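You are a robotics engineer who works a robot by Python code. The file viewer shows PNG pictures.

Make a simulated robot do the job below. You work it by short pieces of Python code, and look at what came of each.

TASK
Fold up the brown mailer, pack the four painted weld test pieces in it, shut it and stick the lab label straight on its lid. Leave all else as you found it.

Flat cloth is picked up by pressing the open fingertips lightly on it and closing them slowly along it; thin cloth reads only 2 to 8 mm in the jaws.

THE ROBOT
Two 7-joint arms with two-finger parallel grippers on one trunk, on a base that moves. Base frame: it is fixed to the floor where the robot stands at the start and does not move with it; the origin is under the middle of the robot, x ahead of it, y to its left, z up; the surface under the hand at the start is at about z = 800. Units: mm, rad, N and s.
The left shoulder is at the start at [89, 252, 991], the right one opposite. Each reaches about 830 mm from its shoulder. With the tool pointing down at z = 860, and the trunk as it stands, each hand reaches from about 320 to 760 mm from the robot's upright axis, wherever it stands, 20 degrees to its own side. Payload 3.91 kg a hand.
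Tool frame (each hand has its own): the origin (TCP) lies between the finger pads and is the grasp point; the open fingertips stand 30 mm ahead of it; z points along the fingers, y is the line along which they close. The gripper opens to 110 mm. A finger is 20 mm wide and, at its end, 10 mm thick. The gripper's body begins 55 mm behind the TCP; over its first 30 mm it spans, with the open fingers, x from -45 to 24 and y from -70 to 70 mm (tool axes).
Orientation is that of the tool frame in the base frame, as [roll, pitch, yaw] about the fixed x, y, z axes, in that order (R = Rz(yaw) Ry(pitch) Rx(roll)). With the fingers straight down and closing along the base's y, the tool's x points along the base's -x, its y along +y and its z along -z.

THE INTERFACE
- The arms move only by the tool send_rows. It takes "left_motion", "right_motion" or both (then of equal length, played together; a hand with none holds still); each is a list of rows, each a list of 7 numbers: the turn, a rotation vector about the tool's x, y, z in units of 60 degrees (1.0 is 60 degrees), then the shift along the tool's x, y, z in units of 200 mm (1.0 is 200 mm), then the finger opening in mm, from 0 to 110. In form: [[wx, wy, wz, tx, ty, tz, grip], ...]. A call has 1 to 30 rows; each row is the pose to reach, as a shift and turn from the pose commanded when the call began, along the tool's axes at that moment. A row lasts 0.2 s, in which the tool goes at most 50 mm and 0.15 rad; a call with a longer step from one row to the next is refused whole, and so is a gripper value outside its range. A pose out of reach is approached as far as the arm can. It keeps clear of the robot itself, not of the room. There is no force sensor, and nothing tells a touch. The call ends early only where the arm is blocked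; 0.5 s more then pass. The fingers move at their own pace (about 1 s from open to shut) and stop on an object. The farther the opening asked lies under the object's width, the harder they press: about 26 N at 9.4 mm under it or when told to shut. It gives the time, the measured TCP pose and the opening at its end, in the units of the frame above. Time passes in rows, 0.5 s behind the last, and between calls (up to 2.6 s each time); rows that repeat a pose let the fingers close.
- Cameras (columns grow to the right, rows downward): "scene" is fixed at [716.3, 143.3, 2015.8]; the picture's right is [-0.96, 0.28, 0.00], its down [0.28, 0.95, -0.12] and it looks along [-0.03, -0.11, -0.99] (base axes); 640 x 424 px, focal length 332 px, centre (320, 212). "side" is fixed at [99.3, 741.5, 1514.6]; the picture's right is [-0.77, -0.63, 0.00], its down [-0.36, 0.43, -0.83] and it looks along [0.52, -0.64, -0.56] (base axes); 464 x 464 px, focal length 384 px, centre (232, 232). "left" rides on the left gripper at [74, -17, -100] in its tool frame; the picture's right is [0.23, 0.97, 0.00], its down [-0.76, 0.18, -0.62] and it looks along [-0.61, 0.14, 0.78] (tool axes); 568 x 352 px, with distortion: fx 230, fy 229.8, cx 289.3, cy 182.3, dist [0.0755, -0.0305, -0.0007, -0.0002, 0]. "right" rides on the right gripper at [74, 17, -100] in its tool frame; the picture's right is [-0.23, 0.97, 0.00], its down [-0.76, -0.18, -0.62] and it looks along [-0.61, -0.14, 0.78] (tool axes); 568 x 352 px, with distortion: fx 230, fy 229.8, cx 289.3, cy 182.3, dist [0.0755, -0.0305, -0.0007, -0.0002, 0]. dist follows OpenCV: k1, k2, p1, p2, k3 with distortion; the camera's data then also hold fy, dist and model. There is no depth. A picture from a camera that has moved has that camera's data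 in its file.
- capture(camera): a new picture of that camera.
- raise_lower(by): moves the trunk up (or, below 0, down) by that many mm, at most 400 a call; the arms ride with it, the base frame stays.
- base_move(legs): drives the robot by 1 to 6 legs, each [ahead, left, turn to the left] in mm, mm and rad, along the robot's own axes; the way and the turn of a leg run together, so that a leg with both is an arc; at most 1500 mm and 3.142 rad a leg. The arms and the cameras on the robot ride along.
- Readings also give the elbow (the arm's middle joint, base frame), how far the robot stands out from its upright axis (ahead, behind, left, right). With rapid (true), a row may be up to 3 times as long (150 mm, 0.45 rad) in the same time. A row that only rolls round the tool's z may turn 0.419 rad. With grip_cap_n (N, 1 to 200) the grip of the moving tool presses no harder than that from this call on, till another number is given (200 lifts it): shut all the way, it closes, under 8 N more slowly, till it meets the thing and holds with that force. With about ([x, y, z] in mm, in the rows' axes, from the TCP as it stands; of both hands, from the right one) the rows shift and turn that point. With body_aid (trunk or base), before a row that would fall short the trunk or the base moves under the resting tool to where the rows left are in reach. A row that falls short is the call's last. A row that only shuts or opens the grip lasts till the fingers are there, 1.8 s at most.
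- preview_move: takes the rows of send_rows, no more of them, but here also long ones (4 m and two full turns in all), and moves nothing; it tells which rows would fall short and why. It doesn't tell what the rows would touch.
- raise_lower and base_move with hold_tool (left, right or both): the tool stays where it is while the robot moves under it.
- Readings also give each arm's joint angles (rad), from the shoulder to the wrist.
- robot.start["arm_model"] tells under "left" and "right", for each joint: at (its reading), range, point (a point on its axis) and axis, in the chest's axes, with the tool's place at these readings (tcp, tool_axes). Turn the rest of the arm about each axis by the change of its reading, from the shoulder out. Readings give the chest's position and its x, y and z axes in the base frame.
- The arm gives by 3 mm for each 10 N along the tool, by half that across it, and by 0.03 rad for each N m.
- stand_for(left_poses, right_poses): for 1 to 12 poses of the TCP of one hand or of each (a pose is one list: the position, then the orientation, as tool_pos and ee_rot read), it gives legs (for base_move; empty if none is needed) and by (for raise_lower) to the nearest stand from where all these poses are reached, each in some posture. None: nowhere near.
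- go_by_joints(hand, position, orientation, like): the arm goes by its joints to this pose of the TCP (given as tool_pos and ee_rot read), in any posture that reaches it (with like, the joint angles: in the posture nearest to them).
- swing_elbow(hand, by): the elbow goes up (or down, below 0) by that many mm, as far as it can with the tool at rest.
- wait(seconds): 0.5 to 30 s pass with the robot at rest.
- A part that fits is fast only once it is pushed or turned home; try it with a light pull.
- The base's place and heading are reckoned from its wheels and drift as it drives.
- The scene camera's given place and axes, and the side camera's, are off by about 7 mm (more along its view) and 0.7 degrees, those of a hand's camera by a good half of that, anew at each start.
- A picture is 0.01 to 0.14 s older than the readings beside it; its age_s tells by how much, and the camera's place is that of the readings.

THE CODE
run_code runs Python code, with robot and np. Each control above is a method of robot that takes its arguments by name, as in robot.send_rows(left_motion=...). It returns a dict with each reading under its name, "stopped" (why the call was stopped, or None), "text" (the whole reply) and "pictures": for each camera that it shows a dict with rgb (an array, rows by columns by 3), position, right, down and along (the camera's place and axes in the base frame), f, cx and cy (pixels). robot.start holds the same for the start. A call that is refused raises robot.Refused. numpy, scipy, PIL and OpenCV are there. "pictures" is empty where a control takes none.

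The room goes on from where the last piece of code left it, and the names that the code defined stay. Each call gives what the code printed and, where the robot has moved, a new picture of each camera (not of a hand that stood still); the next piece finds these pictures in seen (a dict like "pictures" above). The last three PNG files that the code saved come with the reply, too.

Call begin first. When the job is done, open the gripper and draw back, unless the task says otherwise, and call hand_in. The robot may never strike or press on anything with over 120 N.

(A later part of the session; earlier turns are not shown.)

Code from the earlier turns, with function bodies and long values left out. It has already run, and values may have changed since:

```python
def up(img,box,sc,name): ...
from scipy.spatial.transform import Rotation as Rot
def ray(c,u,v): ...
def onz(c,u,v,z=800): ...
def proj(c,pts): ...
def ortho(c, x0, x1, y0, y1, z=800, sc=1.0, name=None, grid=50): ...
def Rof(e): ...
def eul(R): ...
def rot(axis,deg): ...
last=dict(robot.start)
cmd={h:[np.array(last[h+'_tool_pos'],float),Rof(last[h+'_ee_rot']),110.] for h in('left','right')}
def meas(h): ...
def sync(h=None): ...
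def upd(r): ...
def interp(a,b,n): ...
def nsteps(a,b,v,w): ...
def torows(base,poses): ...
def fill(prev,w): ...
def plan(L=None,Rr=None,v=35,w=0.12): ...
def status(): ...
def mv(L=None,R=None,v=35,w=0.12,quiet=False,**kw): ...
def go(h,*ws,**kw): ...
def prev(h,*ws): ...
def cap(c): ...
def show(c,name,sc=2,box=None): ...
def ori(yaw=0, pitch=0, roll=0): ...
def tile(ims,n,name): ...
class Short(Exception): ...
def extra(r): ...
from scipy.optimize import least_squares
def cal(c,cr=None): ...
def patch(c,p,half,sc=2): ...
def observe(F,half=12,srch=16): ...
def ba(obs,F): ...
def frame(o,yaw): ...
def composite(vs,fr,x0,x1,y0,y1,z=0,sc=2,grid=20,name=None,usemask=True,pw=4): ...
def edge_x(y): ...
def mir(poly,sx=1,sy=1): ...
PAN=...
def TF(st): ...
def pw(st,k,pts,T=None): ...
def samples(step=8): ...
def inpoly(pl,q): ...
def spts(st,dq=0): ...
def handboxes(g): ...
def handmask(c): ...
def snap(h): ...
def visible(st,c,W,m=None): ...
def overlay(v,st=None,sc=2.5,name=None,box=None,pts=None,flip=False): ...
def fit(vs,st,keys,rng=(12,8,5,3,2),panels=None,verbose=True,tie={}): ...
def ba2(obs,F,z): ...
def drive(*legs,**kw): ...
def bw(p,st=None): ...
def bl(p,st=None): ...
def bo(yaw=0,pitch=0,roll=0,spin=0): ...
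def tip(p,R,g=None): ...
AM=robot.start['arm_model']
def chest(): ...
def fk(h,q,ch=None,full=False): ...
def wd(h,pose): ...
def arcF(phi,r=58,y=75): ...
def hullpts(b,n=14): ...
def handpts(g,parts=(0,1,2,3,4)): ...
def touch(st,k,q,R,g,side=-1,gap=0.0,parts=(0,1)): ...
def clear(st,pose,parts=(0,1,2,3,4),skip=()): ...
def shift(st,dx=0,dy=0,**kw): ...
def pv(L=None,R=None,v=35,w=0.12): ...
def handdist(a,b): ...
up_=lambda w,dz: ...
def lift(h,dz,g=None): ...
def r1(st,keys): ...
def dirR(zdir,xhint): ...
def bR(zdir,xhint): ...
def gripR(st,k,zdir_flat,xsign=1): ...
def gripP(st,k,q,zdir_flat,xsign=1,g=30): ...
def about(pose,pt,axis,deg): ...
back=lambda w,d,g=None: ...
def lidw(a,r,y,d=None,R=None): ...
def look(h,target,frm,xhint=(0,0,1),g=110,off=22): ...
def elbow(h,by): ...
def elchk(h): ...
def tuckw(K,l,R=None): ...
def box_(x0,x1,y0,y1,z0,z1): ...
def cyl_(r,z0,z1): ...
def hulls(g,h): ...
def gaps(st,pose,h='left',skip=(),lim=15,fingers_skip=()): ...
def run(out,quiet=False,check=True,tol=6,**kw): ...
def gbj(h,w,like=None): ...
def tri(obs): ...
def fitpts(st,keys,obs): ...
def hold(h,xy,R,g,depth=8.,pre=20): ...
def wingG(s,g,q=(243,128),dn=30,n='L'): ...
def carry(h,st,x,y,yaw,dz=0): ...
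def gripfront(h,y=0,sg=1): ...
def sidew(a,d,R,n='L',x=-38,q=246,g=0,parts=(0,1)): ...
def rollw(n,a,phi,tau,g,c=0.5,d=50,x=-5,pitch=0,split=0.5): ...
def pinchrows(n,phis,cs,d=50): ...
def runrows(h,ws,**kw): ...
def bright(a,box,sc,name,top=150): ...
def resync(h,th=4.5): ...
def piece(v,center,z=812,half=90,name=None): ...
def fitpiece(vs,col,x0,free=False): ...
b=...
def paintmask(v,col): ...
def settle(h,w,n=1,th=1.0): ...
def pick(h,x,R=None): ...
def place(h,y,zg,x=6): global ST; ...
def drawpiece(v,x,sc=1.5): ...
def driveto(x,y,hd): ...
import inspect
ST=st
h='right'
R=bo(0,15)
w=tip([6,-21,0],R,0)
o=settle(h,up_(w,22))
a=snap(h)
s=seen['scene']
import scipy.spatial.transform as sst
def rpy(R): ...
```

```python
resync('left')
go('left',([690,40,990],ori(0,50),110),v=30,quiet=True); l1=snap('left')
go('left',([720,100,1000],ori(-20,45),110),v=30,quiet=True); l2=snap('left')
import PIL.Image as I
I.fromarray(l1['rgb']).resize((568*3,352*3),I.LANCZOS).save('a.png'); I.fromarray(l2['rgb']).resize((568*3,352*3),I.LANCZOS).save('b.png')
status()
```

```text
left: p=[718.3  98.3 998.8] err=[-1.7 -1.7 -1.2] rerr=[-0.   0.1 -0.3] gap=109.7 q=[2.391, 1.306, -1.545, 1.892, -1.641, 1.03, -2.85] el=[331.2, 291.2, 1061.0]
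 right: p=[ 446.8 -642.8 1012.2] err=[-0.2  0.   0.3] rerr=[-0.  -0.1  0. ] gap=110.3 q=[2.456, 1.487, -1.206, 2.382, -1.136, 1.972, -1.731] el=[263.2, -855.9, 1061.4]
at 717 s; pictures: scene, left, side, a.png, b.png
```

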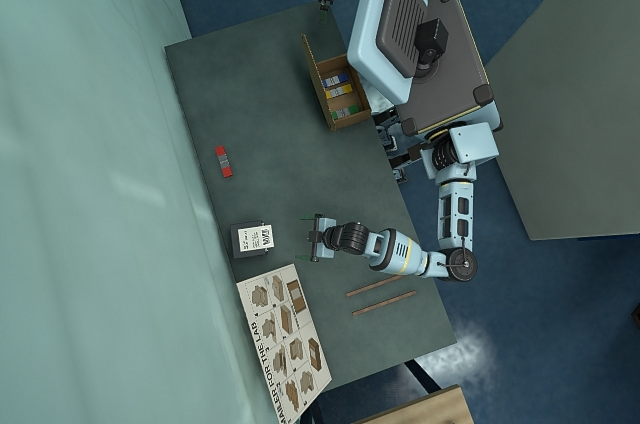

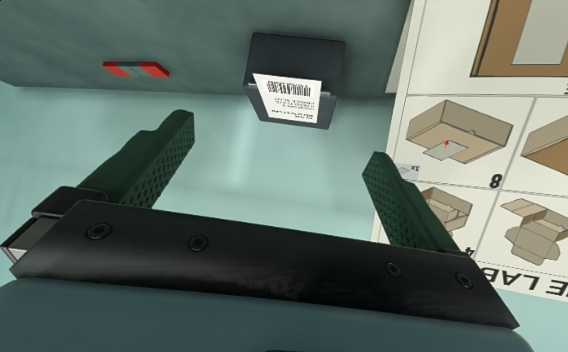

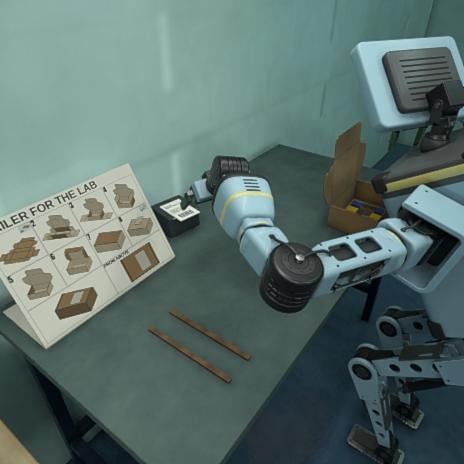

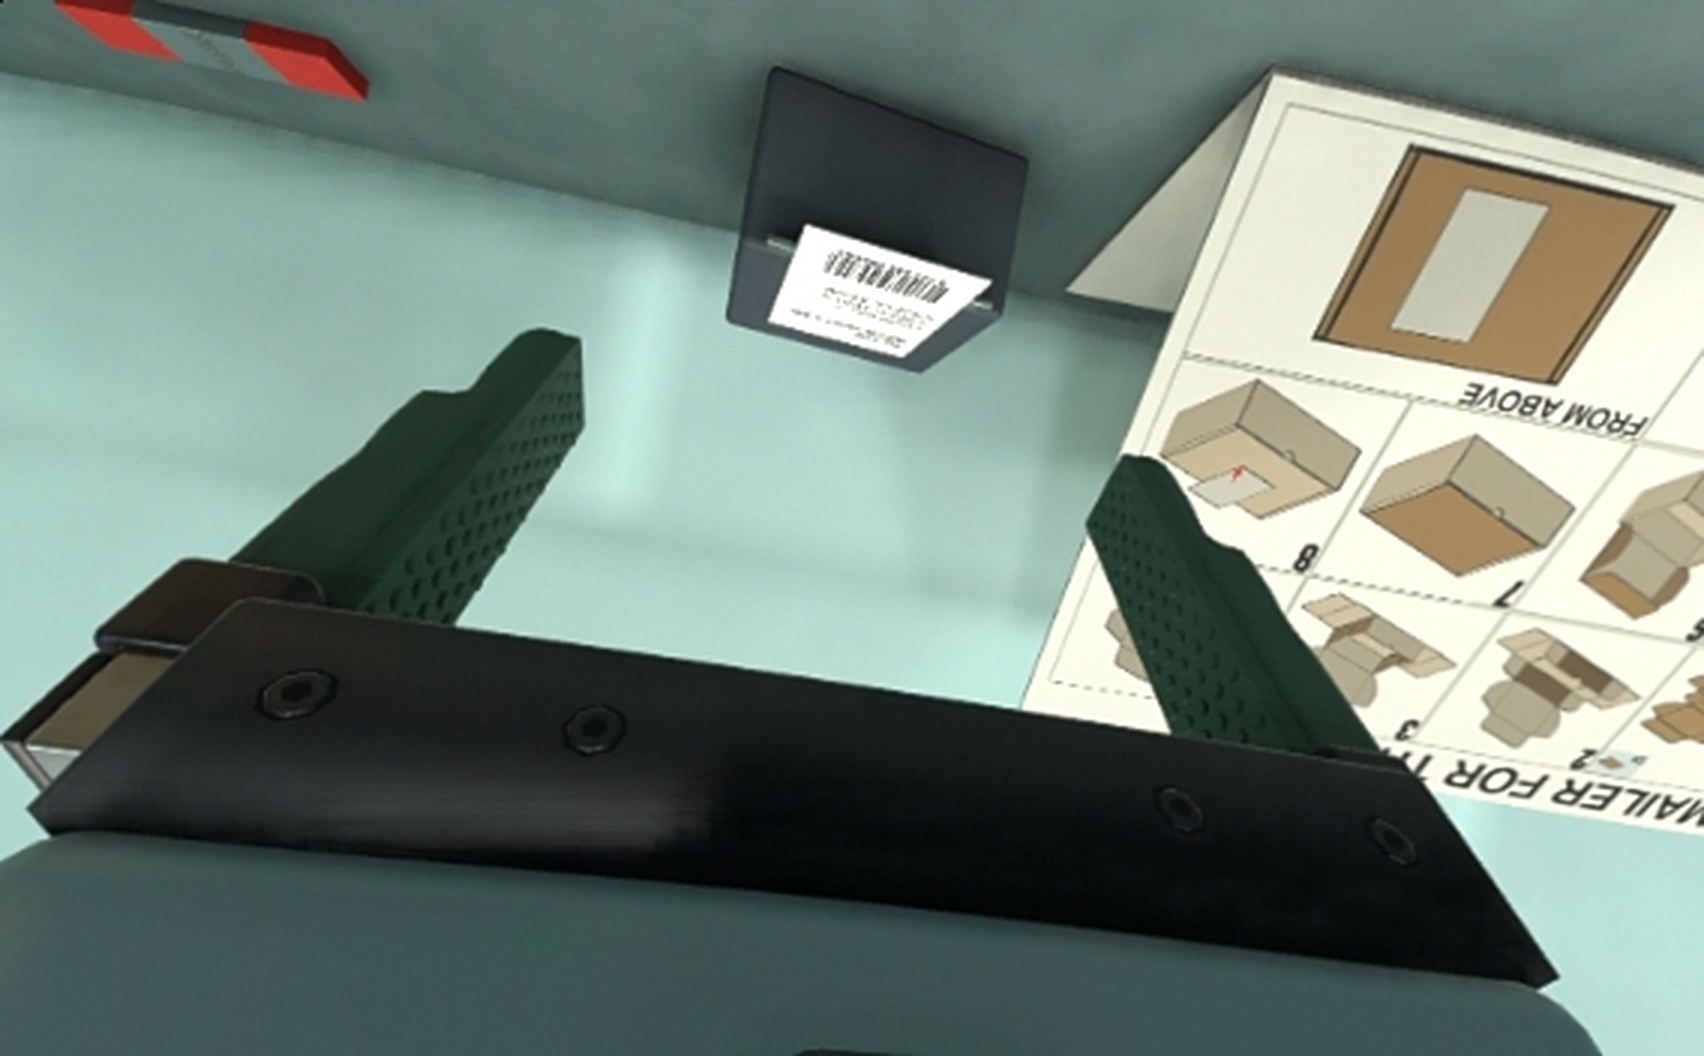

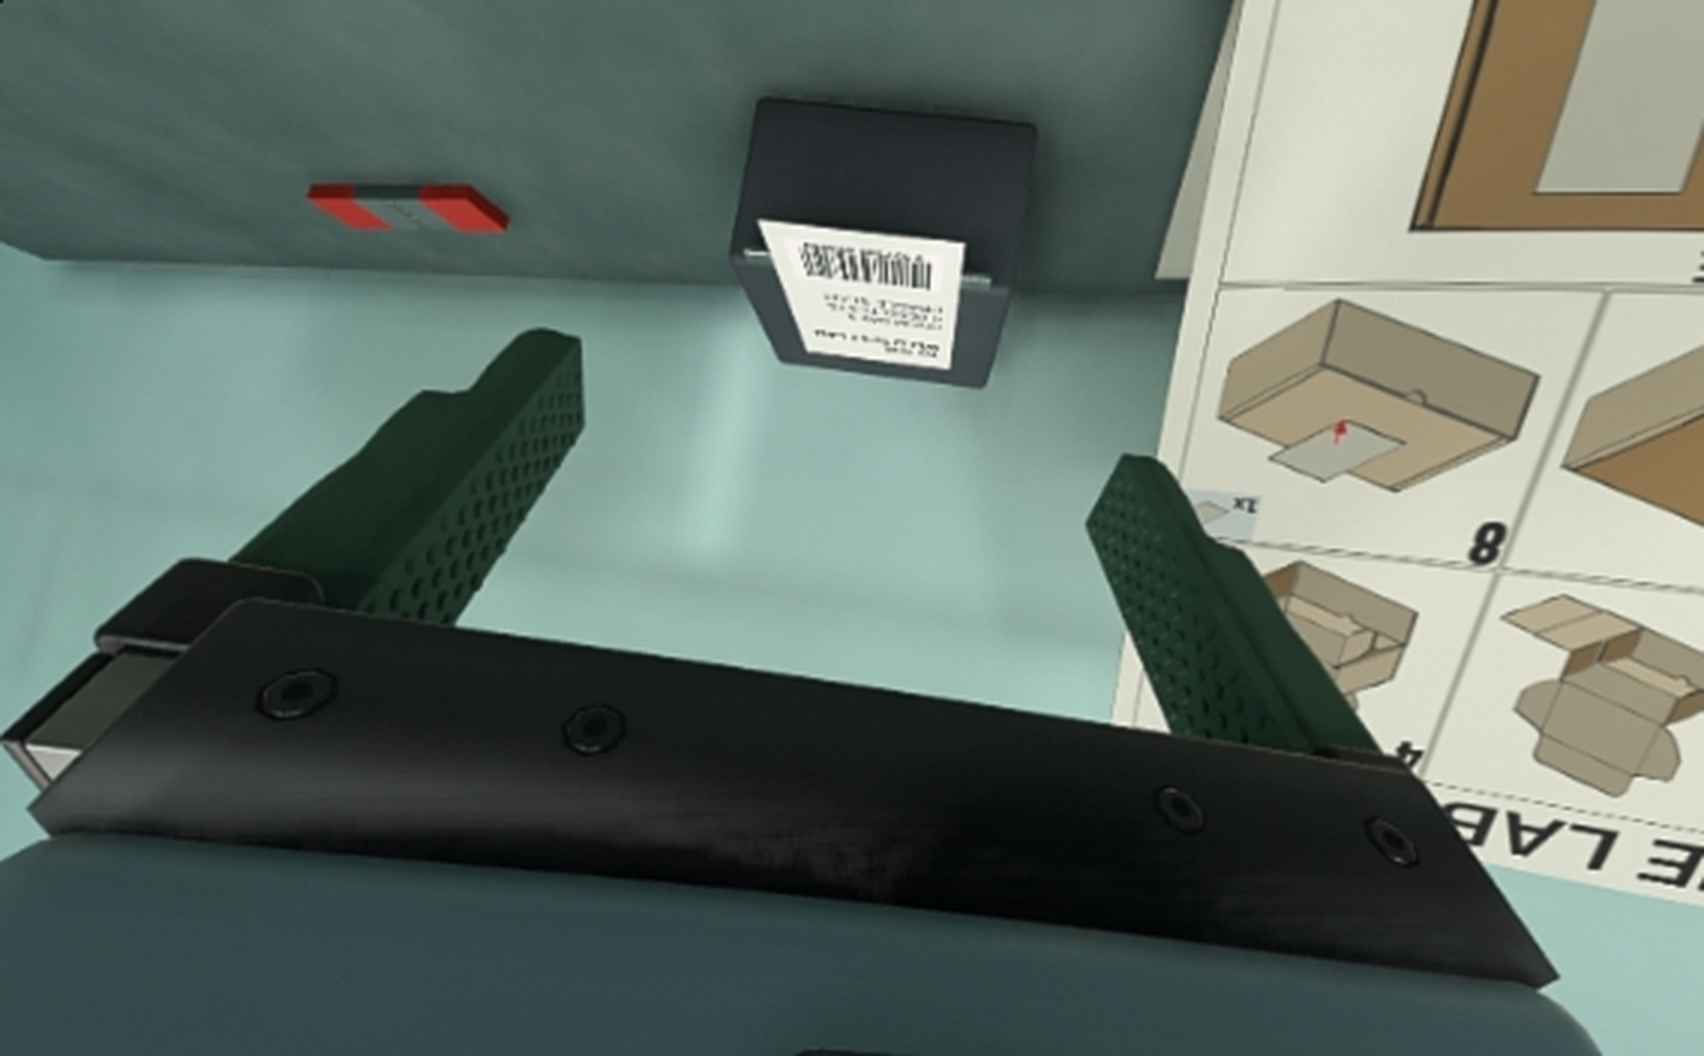

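```python
pa=[(807,224),(992,278),(903,357),(767,320)]; pb=[(757,219),(965,242),(950,369),(808,351)]
for x,y in zip(pa,pb): print(tri([(l1,((x[0]+.5)/3-.5,(x[1]+.5)/3-.5)),(l2,((y[0]+.5)/3-.5,(y[1]+.5)/3-.5))]))
print('disp')
pa=[(776,66),(1027,158),(920,372),(728,320)]; pb=[(761,99),(1036,124),(985,388),(780,360)]
for x,y in zip(pa,pb): print(tri([(l1,((x[0]+.5)/3-.5,(x[1]+.5)/3-.5)),(l2,((y[0]+.5)/3-.5,(y[1]+.5)/3-.5))]))
go('left',([680,90,1000],ori(0,10),110),v=30,quiet=True)
drive([0,0,np.radians(-40)])
status(); print(last['robot x, y, heading'])
```

```text
[822.32   17.098 877.179]
[833.204  91.852 875.622]
[944.791  78.282 877.516]
[939.935   1.988 875.685]
disp
[854.985  -6.531 803.136]
[870.593 107.892 801.692]
[977.776  94.912 873.598]
[957.307 -19.775 874.887]
base [132.2, -273.3, -0.703] None []
 left: p=[ 784.2 -348.5 1000.7] err=[0. 0. 0.] rerr=[0. 0. 0.] gap=109.7 q=[2.585, 1.045, -1.684, 1.691, -1.433, 1.66, -2.496] el=[670.5, -41.8, 1110.5]
 right: p=[ 134.2 -757.8 1010.7] err=[0. 0. 0.] rerr=[0. 0. 0.] gap=110.3 q=[2.456, 1.487, -1.204, 2.382, -1.134, 1.972, -1.731] el=[-145.3, -801.1, 1059.4]
[132.2, -273.3, -0.703]
at 721 s; pictures: scene, right, left, side
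```

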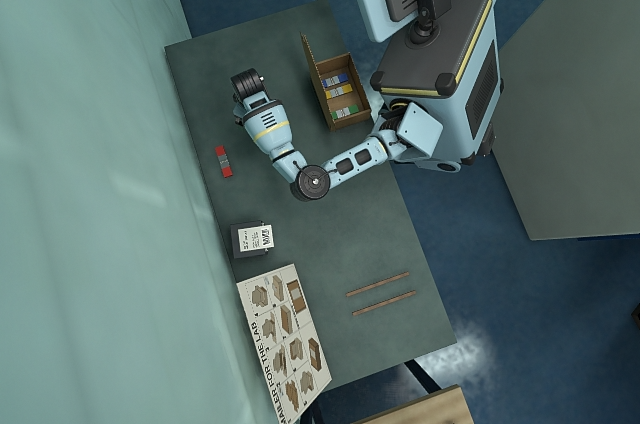

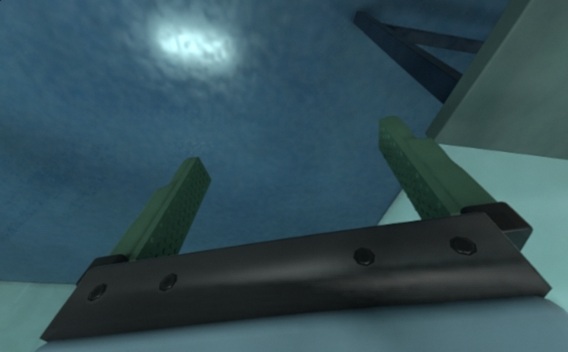

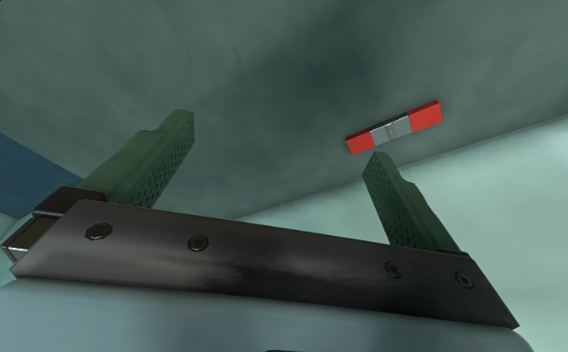

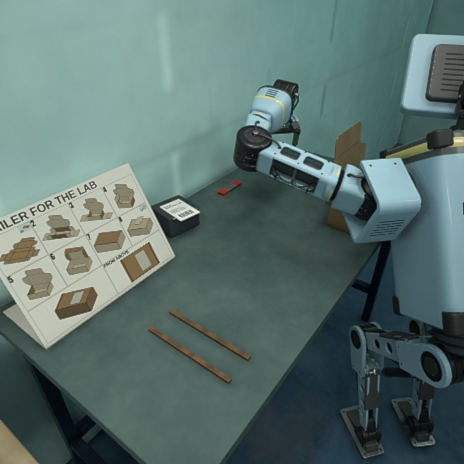

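```python
resync('left'); r1=snap('left')
xr=fitpiece([r1],'red',(955,-270,90)); print(xr)
for yw in (90,-90):
    R=ori(yw,0)
    print(yw, wd('left',([xr[0],xr[1],833],R,62)), wd('left',([xr[0],xr[1],900],R,62)))
    print(pv(L=[([880,-300,950],ori((yw-40)/2,0),62),([xr[0],xr[1],900],R,62),([xr[0],xr[1],833],R,62)]))
```

```text
red 2 [ 943.3 -276.1   93.4] 0.85
[ 943.298 -276.14    93.405]
90 601.400767833837 603.7382144200653
22 every row is in reach
None
-90 601.400767833837 603.7382144200653
10 left hand would fall short: row 3, 4, 5, 6, 7, 8, 9, 10 (row 3: joint 7 at its end (1 is at the shoulder); short by 12.0 mm and 0.052 rad; another posture of the arm reaches the last pose; with body_aid the robot looks for a place from which the rows are in reach)
None
at 721 s; pictures: scene, side
```

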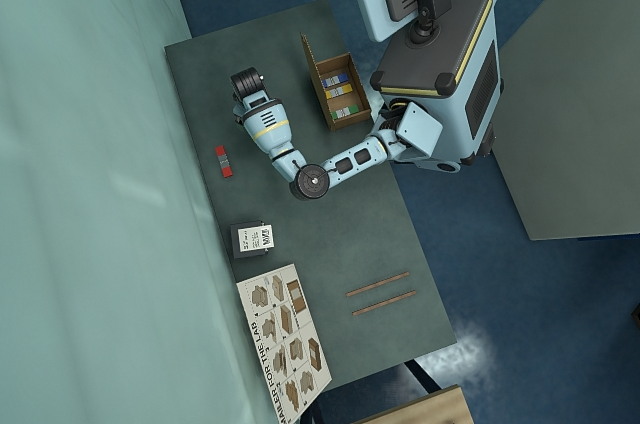

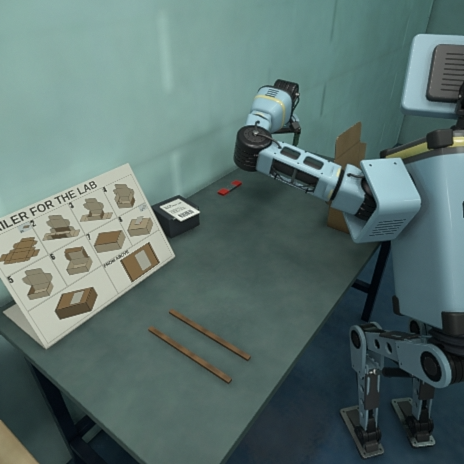

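```python
go('left',([870,-300,960],ori(25,0),90),([xr[0]-10,xr[1]-20,915],ori(93,0),90),v=25,quiet=True)
r2=snap('left'); xr=fitpiece([r2],'red',xr); print(xr); print(fitpiece([r1,r2],'red',xr)); status()
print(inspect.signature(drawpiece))
```

```text
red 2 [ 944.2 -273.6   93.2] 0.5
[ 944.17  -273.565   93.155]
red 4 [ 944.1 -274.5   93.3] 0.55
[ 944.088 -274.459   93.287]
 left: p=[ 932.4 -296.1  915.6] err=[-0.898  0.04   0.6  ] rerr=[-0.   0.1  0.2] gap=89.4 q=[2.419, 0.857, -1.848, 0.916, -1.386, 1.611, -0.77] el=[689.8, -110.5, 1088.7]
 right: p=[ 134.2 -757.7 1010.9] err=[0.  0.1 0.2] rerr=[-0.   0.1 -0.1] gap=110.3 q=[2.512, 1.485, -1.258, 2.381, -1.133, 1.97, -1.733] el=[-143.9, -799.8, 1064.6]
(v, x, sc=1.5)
at 726 s; pictures: scene, left, side
```

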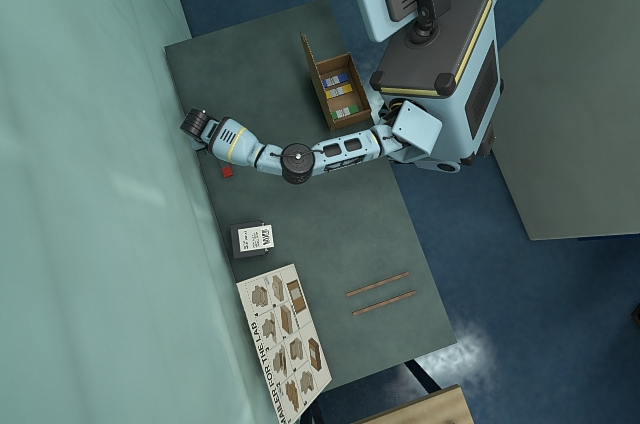

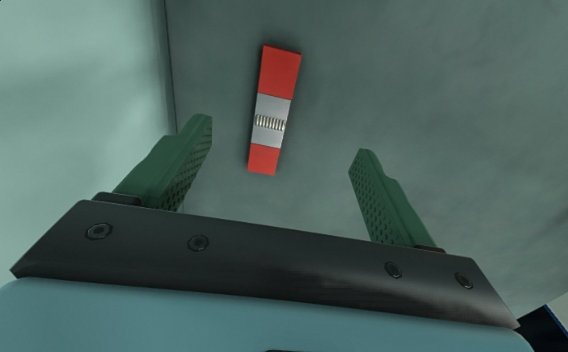

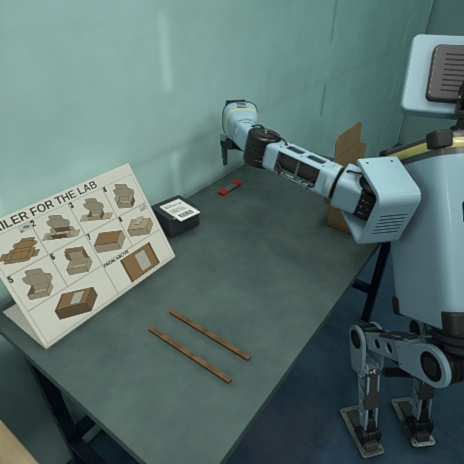

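```python
h='left'; R=ori(xr[2],0)
w=(np.array([xr[0],xr[1],802.5])-30*R[:,2],R,62); w=(w[0]+[0,0,802.5-(handpts(62,(0,1))@R.T+w[0])[:,2].min()],R,62)
go(h,up_(w,60),quiet=True); resync(h); o=settle(h,up_(w,20)); go(h,(w[0]+o,R,62),v=8,quiet=True)
go(h,(None,None,0),quiet=True); zr=meas(h)[0][2]; print('gap',last[h+'_finger_gap'],'tcp',meas(h)[0])
go(h,up_(cmd[h],40),v=12,quiet=True); go(h,([880,-250,950],None),v=25,quiet=True)
status()
```

```text
gap 29.7 tcp [ 946.3 -274.6  832.6]
 left: p=[ 878.7 -249.6  951.6] err=[-1.3  0.4  1.6] rerr=[-0.1  0.2  0. ] gap=29.7 q=[2.573, 1.096, -1.848, 1.314, -1.412, 1.705, -0.607] el=[670.3, -28.2, 1096.4]
 right: p=[ 134.1 -757.7 1010.9] err=[-0.1  0.1  0.2] rerr=[-0.   0.1 -0.1] gap=110.3 q=[2.519, 1.484, -1.253, 2.375, -1.124, 1.977, -1.73] el=[-144.4, -804.7, 1062.8]
at 734 s; pictures: scene, left, side
```

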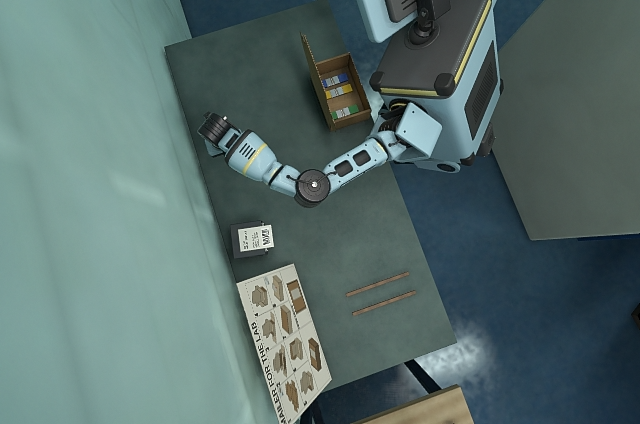

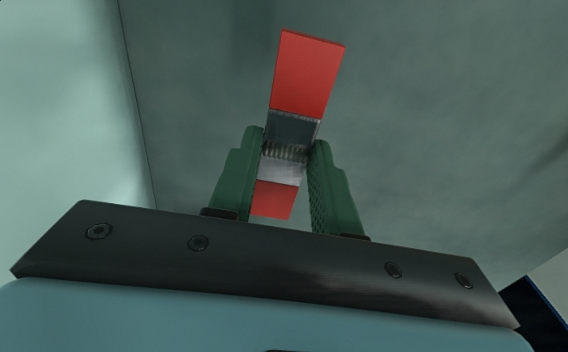

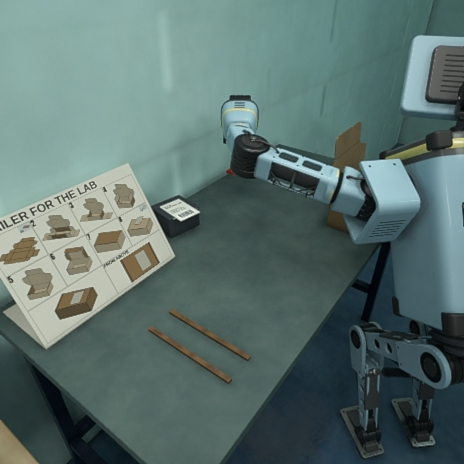

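```python
go('left',([820,-280,980],ori(30,0),0),([750,-300,1000],ori(-30,0),0),v=25,quiet=True)
drive([0,0,-last['robot x, y, heading'][2]])
driveto(-45,-275,0)
driveto(-45,-390,0)
status()
```

```text
base [133.7, -275.8, 0.006] None []
base [-42.9, -272.6, 0.005] None []
base [-43.6, -386.9, 0.006] None []
 left: p=[440.9  -3.9 999.6] err=[0. 0. 0.] rerr=[0. 0. 0.] gap=29.7 q=[2.618, 1.124, -1.684, 1.77, -1.316, 1.824, -2.29] el=[192.2, 154.5, 1107.6]
 right: p=[ 272.7 -752.3 1011. ] err=[0. 0. 0.] rerr=[0. 0. 0.] gap=110.3 q=[2.51, 1.485, -1.253, 2.379, -1.129, 1.972, -1.731] el=[90.9, -970.5, 1061.1]
at 744 s; pictures: scene, right, left, side
```

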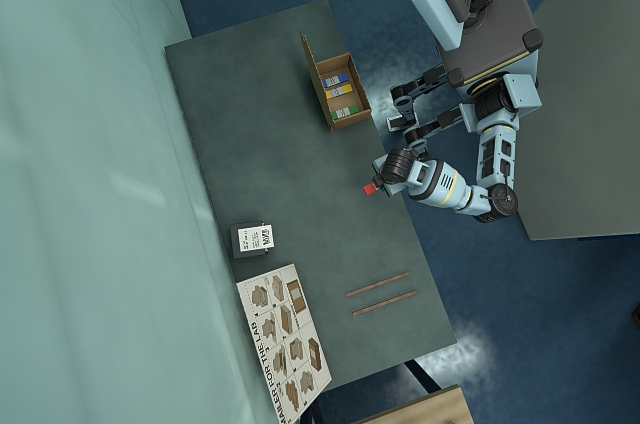

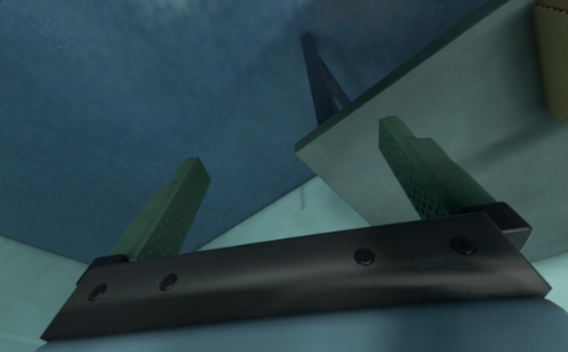

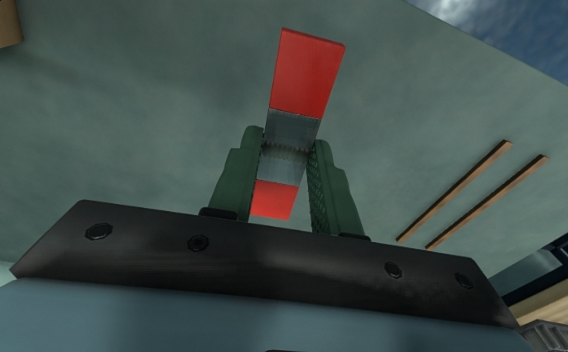

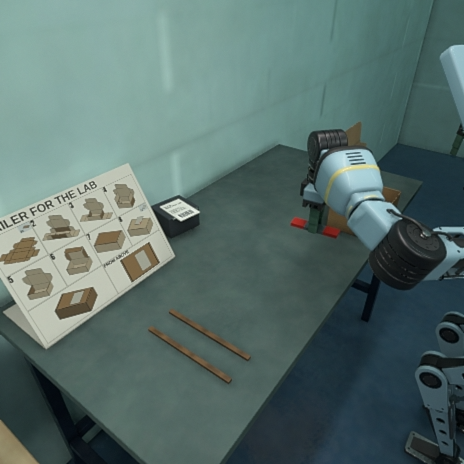

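```python
resync('left'); R=bo(0,0)
go('left',tip([-50,200,150],R,0),tip([-25,22,135],R,0),v=25,quiet=True)
a=snap('left'); st=fit([a],ST,['x','y','yaw'],rng=(14,8,6,4,3,2),panels=['base','F','sL','sR','iL','iR','rL','rR','K'])
overlay(a,st,2.5,'a.png'); status()
```

```text
fit n 196 med 0.25 {'x': (np.float64(457.3), np.float64(0.1)), 'y': (np.float64(-399.1), np.float64(0.1)), 'yaw': (np.float64(3.5), np.float64(0.1))}
 left: p=[ 431.8 -379.7  967.2] err=[ 0.847 -1.169  0.7  ] rerr=[-0.1  0.2 -0. ] gap=29.7 q=[2.522, 0.243, -1.639, 1.642, -1.218, 1.566, -1.703] el=[346.0, -80.9, 1146.5]
 right: p=[ 272.5 -751.3 1011.2] err=[-0.2  1.   0.2] rerr=[0. 0. 0.] gap=110.3 q=[2.51, 1.485, -1.253, 2.379, -1.129, 1.974, -1.731] el=[90.9, -970.5, 1061.1]
at 749 s; pictures: scene, left, side, a.png
```

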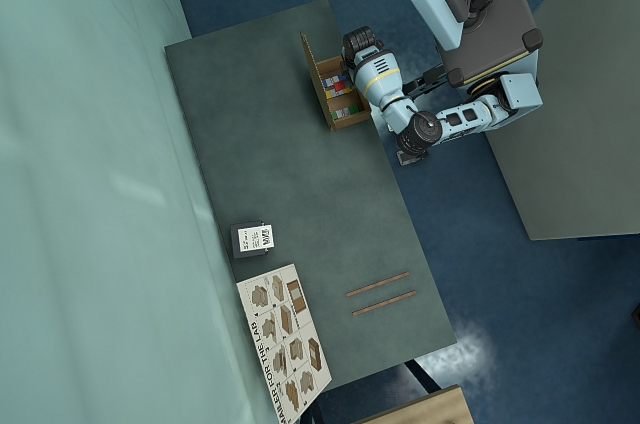

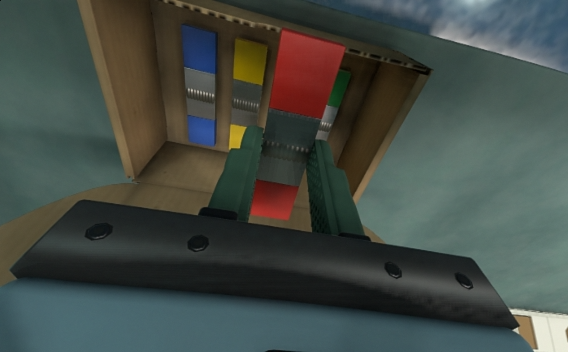

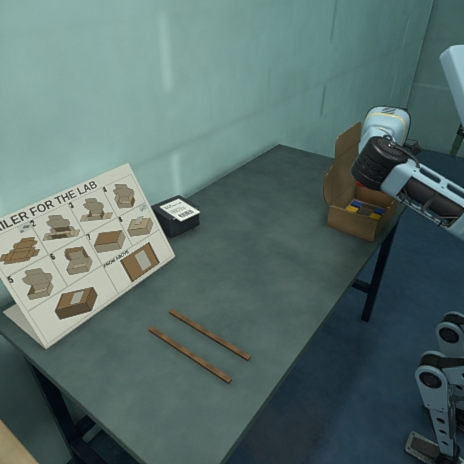

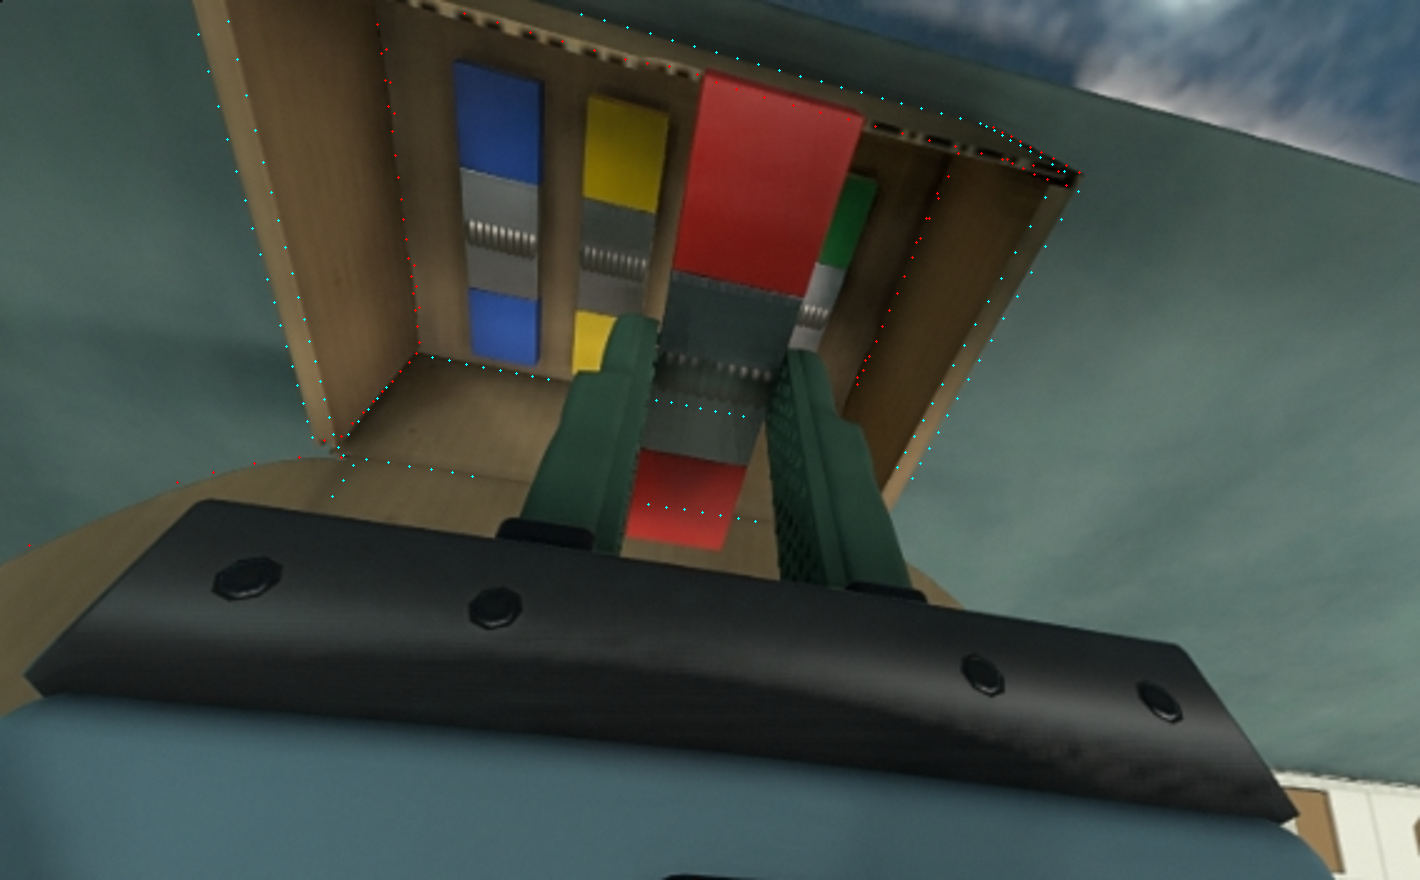

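```python
ST=st; c=cal(a)
for nm,pts in (('blue',[(455,61),(542,83),(538,364),(473,355)]),('yellow',[(588,97),(667,114)]),('green',[(877,180),(840,267)])):
    print(nm,[bl(onz(c,u/2.5,v/2.5,815))[:2].round(1).tolist() for u,v in pts])
zt=meas('left')[0][2]-(zr-812)
print('red',[bl(onz(c,u/2.5,v/2.5,zt))[:2].round(1).tolist() for u,v in ((705,75),(862,117),(722,549))],'tip',bl(meas('left')[0]+30*meas('left')[1][:,2]))
```

```text
blue [[-55.1, -80.2], [-55.7, -50.5], [61.2, -50.6], [63.3, -80.9]]
yellow [[-55.2, -34.2], [-56.6, -5.4]]
green [[-52.5, 79.3], [-16.9, 77.1]]
red [[-85.1, 6.9], [-85.1, 35.1], [30.0, 35.4]] tip [-24.415  20.813 135.7  ]
at 749 s; pictures: none, as the robot has not moved
```

```python
h='left'; R=bo(0,0); w=tip([7,22.7,0],R,0); w[0][2]=zr+3
go(h,up_(w,125),quiet=True); o=settle(h,up_(w,22),n=2,th=0.7); print(bl(meas(h)[0])); a0=snap(h)
go(h,(w[0]+o,R,0),v=5,quiet=True); e=meas(h)[0]-w[0]; print('place err',e)
a=snap(h); tile([a0['rgb'],a['rgb']],2,'a.png') if False else None
status()
```

```text
[ 7.213 23.368 55.9  ]
place err [-0.527  0.479  0.6  ]
 left: p=[ 462.4 -375.5  836.2] err=[0.869 1.166 1.   ] rerr=[-0.   0.2  0.4] gap=29.8 q=[2.304, 0.222, -1.778, 1.597, -1.431, 1.391, -1.735] el=[366.5, -89.5, 1077.6]
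 right: p=[ 272.4 -751.6 1011.1] err=[-0.3  0.7  0.1] rerr=[0. 0. 0.] gap=110.3 q=[2.506, 1.487, -1.257, 2.381, -1.133, 1.97, -1.733] el=[92.4, -967.9, 1062.7]
at 754 s; pictures: scene, left, side
```

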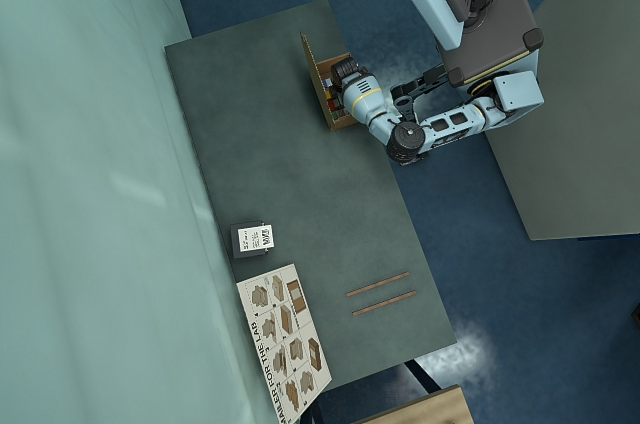

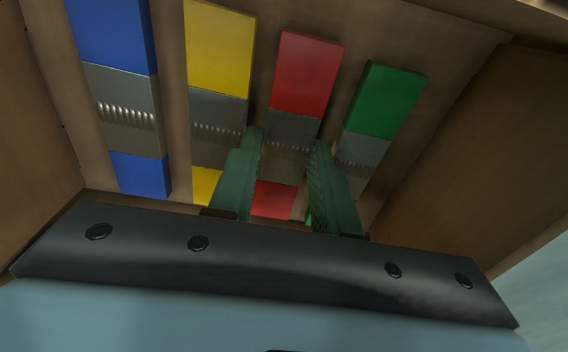

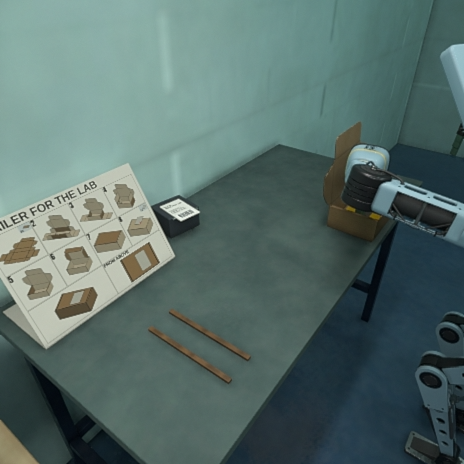

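```python
go(h,(None,None,34.5),quiet=True); go(h,up_(cmd[h],25),v=8,quiet=True); go(h,up_(cmd[h],85),quiet=True)
go(h,tip([-50,22,140],bo(0,5),110),quiet=True); a=snap(h)
go(h,tip([-90,120,190],bo(-15,45),110),quiet=True); b=snap(h)
st=fit([a,b],ST,['x','y','yaw','K','lid','tuck','wL','wR'],rng=(8,6,4,3,2))
overlay(a,st,1.6,'a.png'); overlay(b,st,1.6,'b.png')
for k in ('base','F','K','lid','tuck','wL','wR','sL','rL','iL'): print(k,PAN[k][:3],np.round(PAN[k][3],1).tolist())
```

```text
Traceback (most recent call last):
  File "code125", line 3, in <module>
    go(h,tip([-90,120,190],bo(-15,45),110),quiet=True); b=snap(h)
    ~~^^^^^^^^^^^^^^^^^^^^^^^^^^^^^^^^^^^^^^^^^^^^^^^^
  File "code3", line 53, in go
    def go(h,*ws,**kw): return mv(L=list(ws),**kw) if h=='left' else mv(R=list(ws),**kw)
                               ~~^^^^^^^^^^^^^^^^^
  File "code3", line 52, in mv
    def mv(L=None,R=None,v=35,w=0.12,quiet=False,**kw): return run(plan(L,R,v,w),quiet,**kw)
                                                               ~~~^^^^^^^^^^^^^^^^^^^^^^^^^^
  File "code59", line 9, in run
    raise Short(f'preview of {N} rows ({len(idx)} shown): '+pr['text'])
Short: preview of 7 rows (7 shown): left hand would fall short: row 6, 7 (row 6: the arm would meet the robot's body; short by 15.0 mm and 0.087 rad; the last pose is in reach with the trunk moved by 200.0 mm; with body_aid the robot looks for a place from which the rows are in reach)
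at 759 s; pictures: scene, left, side
```

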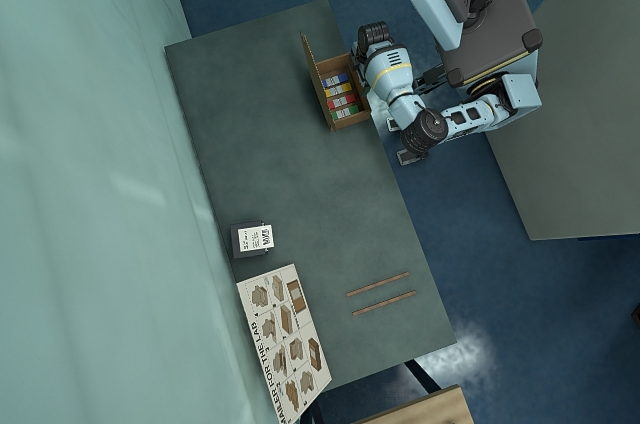

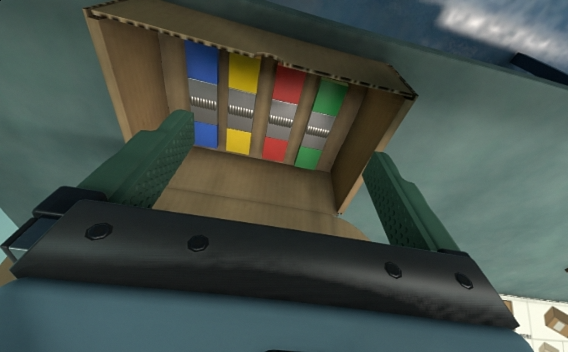

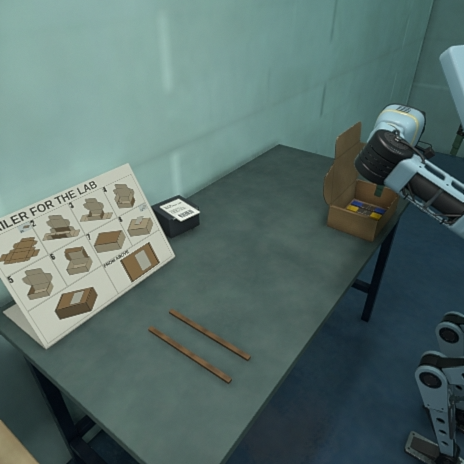

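```python
a=snap('left')
for dn in (40,50,60,70):
  for q in ((255,140),(262,148)):
    out=[]
    for om in (4,30,60,90,120):
        s=dict(ST,wL=om); G=wingG(s,20,q,dn,'L'); out.append((om,int(wd('left',G)),gaps(s,G,'left',fingers_skip=('wL',),lim=14)))
    print(dn,q,out)
print(last['trunk travel left (down, up)'],last['robot x, y, heading'])
```

```text
40 (255, 140) [(4, 504, {}), (30, 421, {}), (60, 361, {}), (90, 375, {}), (120, 453, {'lid': 8.2})]
40 (262, 148) [(4, 506, {}), (30, 419, {}), (60, 357, {}), (90, 371, {}), (120, 453, {'lid': 12.7})]
50 (255, 140) [(4, 514, {}), (30, 444, {}), (60, 396, {}), (90, 407, {}), (120, 470, {'lid': 8.1})]
50 (262, 148) [(4, 516, {}), (30, 443, {}), (60, 392, {}), (90, 403, {}), (120, 470, {'lid': 12.1})]
60 (255, 140) [(4, 525, {}), (30, 470, {}), (60, 433, {}), (90, 441, {}), (120, 490, {'lid': 6.7, 'tuck': 8.5})]
60 (262, 148) [(4, 526, {}), (30, 468, {}), (60, 429, {}), (90, 438, {}), (120, 490, {'lid': 12.3, 'tuck': 12.4})]
70 (255, 140) [(4, 537, {}), (30, 496, {}), (60, 470, {}), (90, 476, {}), (120, 511, {'lid': 7.0, 'tuck': -0.6})]
70 (262, 148) [(4, 538, {}), (30, 495, {}), (60, 466, {}), (90, 473, {}), (120, 511, {'lid': 11.6, 'tuck': 4.3})]
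[-295.0, 220.0] [-43.6, -387.3, 0.006]
at 759 s; pictures: none, as the robot has not moved
```

```python
Q=(254,144); DN=50
G=wingG(ST,50,Q,DN,'L'); P0=back(G,90)
mid=tip([-40,200,200],bo(20,10,-20),60)
print(P0[0],P0[1].round(2))
path=[mid,P0]
for w_ in interp(cmd['left'],fill(cmd['left'],mid),8)+interp(fill(cmd['left'],mid),P0,8):
    g_=gaps(ST,w_,'left',lim=25)
    if g_: print(g_)
pv(L=path+[G]+[wingG(dict(ST,wL=om),20,Q,DN,'L') for om in (30,60,90,120)])
```

```text
[ 535.849 -173.184 1069.774] [[ 0.18 -0.98  0.01]
 [-0.75 -0.14 -0.64]
 [ 0.63  0.1  -0.77]]
30 left hand would fall short: row 27, 28, 29, 30 (row 27: joint 6, 7 at its end (1 is at the shoulder); short by 4.0 mm and 1.833 rad; another posture of the arm reaches the last pose; with body_aid the robot looks for a place from which the rows are in reach)
at 759 s; pictures: scene, side
```

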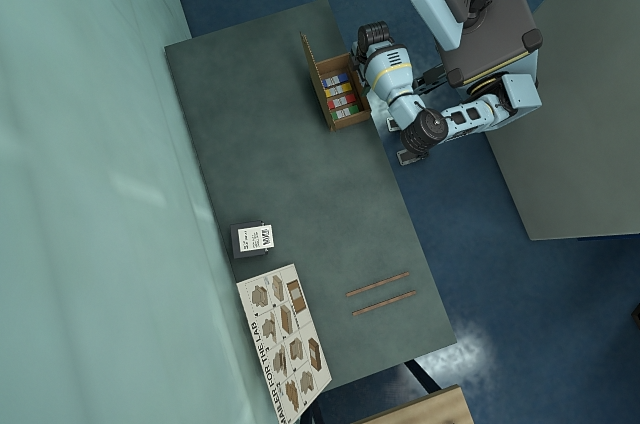

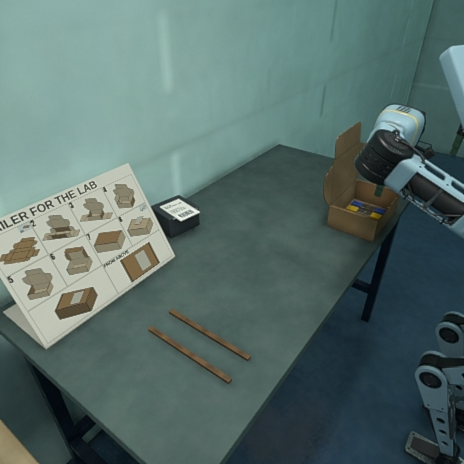

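```python
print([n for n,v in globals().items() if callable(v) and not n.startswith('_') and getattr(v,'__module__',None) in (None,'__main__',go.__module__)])
def fkc(h,q):
    m=AM[h]; R=np.eye(3); t=np.zeros(3); el=None
    for i in range(7):
        ax=np.array(m['axis'][i]); ax/=np.linalg.norm(ax); p=np.array(m['point'][i])
        if i==3: el=R@p+t
        Q_=Rot.from_rotvec(ax*(q[i]-m['at'][i])).as_matrix(); t=R@(p-Q_@p)+t; R=R@Q_
    return R@np.array(m['tcp'])+t,R@np.array(m['tool_axes']).T,el
def fkw(h,q,ch=None):
    cp,cR=ch or chest(); p,R,e=fkc(h,q); return cp+cR@p,cR@R,cp+cR@e
p,R,e=fkw('left',last['left_joint angles']); print(p-meas('left')[0],Rot.from_matrix(R.T@meas('left')[1]).magnitude(),e,last['left_elbow'])
def ikpath(h,ws,q0=None,ch=None,elz=None,lims=False):
    q=np.array(q0 if q0 is not None else last[h+'_joint angles']); out=[]; ch=ch or chest()
    for w in ws:
        qp=q.copy(); e0=fkw(h,qp,ch)[2]
        def f(q):
            p,R,e=fkw(h,q,ch); return np.r_[p-w[0],200*Rot.from_matrix(R.T@w[1]).as_rotvec(),0.3*(q-qp),[0 if elz is None else 0.02*(e[2]-elz)]]
        s=least_squares(f,q); q=s.x; out.append((q.copy(),np.linalg.norm(s.fun[:6]),fkw(h,q,ch)[2]))
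    return out
def chat(dx=0,dy=0,dz=0,dh=0):
    cp,cR=chest(); X,Y,H=last['robot x, y, heading']; o=np.array([X,Y,0]); Q_=rot('z',dh); return (Q_@(cp-o)+o+[dx,dy,dz],Q_@cR)
for dn in (50,62):
    G=wingG(ST,50,Q,dn,'L'); P0=back(G,90)
    ws=interp(cmd['left'],fill(cmd['left'],mid),3)+interp(fill(cmd['left'],mid),P0,4)+[wingG(dict(ST,wL=om),20,Q,dn,'L') for om in (4,20,40,60,80,100,120)]
    for q,r,e in ikpath('left',ws,elz=1080)[6:]: print(dn,q.round(2),round(r,1),e.round())
```

```text
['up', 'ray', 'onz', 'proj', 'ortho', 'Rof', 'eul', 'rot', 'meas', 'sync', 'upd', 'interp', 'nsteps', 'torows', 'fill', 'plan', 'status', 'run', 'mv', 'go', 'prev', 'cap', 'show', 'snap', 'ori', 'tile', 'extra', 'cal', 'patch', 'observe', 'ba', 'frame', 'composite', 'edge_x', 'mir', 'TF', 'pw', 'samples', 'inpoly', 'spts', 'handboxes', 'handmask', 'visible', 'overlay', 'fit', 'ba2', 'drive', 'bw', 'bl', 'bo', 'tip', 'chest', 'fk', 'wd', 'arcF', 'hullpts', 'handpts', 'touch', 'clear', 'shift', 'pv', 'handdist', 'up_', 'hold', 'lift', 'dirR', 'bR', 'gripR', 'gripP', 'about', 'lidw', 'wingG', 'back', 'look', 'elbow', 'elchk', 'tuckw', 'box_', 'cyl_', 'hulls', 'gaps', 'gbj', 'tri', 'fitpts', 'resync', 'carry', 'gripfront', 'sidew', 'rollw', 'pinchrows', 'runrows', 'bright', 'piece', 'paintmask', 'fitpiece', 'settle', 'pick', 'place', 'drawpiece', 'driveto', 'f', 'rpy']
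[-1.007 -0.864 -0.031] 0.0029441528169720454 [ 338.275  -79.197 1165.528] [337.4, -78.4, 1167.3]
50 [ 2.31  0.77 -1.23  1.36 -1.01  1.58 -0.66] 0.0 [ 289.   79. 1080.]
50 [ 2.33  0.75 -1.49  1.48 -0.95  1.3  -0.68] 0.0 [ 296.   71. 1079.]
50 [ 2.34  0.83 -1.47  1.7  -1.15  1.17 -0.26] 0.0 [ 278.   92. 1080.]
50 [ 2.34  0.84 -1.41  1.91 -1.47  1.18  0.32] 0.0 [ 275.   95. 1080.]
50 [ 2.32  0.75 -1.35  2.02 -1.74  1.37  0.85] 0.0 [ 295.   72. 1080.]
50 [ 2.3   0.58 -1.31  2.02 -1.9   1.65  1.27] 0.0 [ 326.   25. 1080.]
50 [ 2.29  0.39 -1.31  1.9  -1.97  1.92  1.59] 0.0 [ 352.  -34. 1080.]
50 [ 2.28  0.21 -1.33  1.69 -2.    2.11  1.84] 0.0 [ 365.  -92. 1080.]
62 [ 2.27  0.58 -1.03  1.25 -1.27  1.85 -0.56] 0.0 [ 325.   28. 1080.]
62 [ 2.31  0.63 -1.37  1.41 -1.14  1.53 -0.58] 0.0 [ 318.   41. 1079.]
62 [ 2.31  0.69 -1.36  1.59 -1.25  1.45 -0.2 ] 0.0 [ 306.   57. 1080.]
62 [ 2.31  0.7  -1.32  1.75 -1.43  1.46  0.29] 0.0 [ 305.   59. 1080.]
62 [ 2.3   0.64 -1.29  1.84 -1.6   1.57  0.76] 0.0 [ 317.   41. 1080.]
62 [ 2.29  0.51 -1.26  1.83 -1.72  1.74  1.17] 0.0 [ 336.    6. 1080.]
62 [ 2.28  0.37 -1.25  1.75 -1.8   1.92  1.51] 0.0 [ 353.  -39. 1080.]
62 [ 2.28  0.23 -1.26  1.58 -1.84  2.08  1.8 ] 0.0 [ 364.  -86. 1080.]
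at 759 s; pictures: none, as the robot has not moved
```

```python
for dx,dy,dz in ((0,-100,0),(-60,-60,0),(-60,-120,0),(0,-100,60),(0,-160,0)):
    ch=chat(dx,dy,dz); dn=50
    G=wingG(ST,50,Q,dn,'L'); P0=back(G,90)
    ws=interp(cmd['left'],fill(cmd['left'],mid),3)+interp(fill(cmd['left'],mid),P0,4)+[wingG(dict(ST,wL=om),20,Q,dn,'L') for om in (4,20,40,60,80,100,122)]
    o=ikpath('left',ws,ch=ch,elz=1080+dz)
    print(dx,dy,dz)
    for i in (6,7,10,13): print('  ',o[i][0].round(2),round(o[i][1],1),o[i][2].round())
```

```text
0 -100 0
   [ 2.33  0.89 -1.24  1.21 -0.98  1.72 -0.86] 0.0 [ 263.    7. 1080.]
   [ 2.36  0.9  -1.53  1.4  -0.88  1.43 -0.88] 0.0 [ 260.   10. 1079.]
   [ 2.38  1.03 -1.43  2.04 -1.61  1.28  0.61] 0.0 [ 228.   36. 1080.]
   [ 2.3   0.49 -1.34  1.87 -1.96  2.08  1.79] 0.0 [ 340. -103. 1080.]
-60 -60 0
   [ 2.28  0.62 -1.09  0.89 -1.16  1.8  -0.92] 0.0 [ 258.  -21. 1080.]
   [ 2.32  0.67 -1.48  1.09 -0.92  1.47 -0.93] 0.0 [ 252.  -11. 1079.]
   [ 2.34  0.82 -1.41  1.81 -1.66  1.28  0.58] 0.0 [ 220.   30. 1080.]
   [ 2.29  0.32 -1.36  1.56 -2.07  2.    1.65] 0.0 [ 298. -117. 1080.]
-60 -120 0
   [ 2.27  0.62 -0.96  0.72 -1.3   1.94 -1.06] 0.0 [ 257.  -80. 1081.]
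   [ 2.32  0.72 -1.49  1.   -0.91  1.57 -1.05] 0.0 [ 241.  -55. 1078.]
   [ 2.37  0.95 -1.45  1.8  -1.59  1.24  0.43] 0.0 [ 187.    1. 1080.]
   [ 2.3   0.48 -1.37  1.66 -2.05  1.97  1.6 ] 0.0 [ 281. -125. 1080.]
0 -100 60
   [ 2.38  0.97 -1.53  1.31 -0.86  1.53 -0.97] 0.0 [ 244.   23. 1140.]
   [ 2.4   0.92 -1.77  1.45 -0.8   1.26 -0.99] 0.0 [ 255.   15. 1139.]
   [ 2.43  1.06 -1.67  2.1  -1.7   1.09  0.66] 0.0 [ 219.   42. 1140.]
   [ 2.32  0.52 -1.54  1.93 -1.96  1.91  1.9 ] 0.0 [ 336.  -94. 1140.]
0 -160 0
   [ 2.33  0.91 -1.22  1.06 -1.01  1.84 -0.99] 0.0 [ 256.  -47. 1080.]
   [ 2.38  0.96 -1.56  1.3  -0.85  1.52 -1.01] 0.0 [ 245.  -37. 1079.]
   [ 2.46  1.17 -1.52  2.01 -1.52  1.24  0.43] 0.0 [ 187.    1. 1080.]
   [ 2.31  0.66 -1.35  1.94 -1.96  2.02  1.7 ] 0.0 [ 312. -112. 1080.]
at 759 s; pictures: none, as the robot has not moved
```

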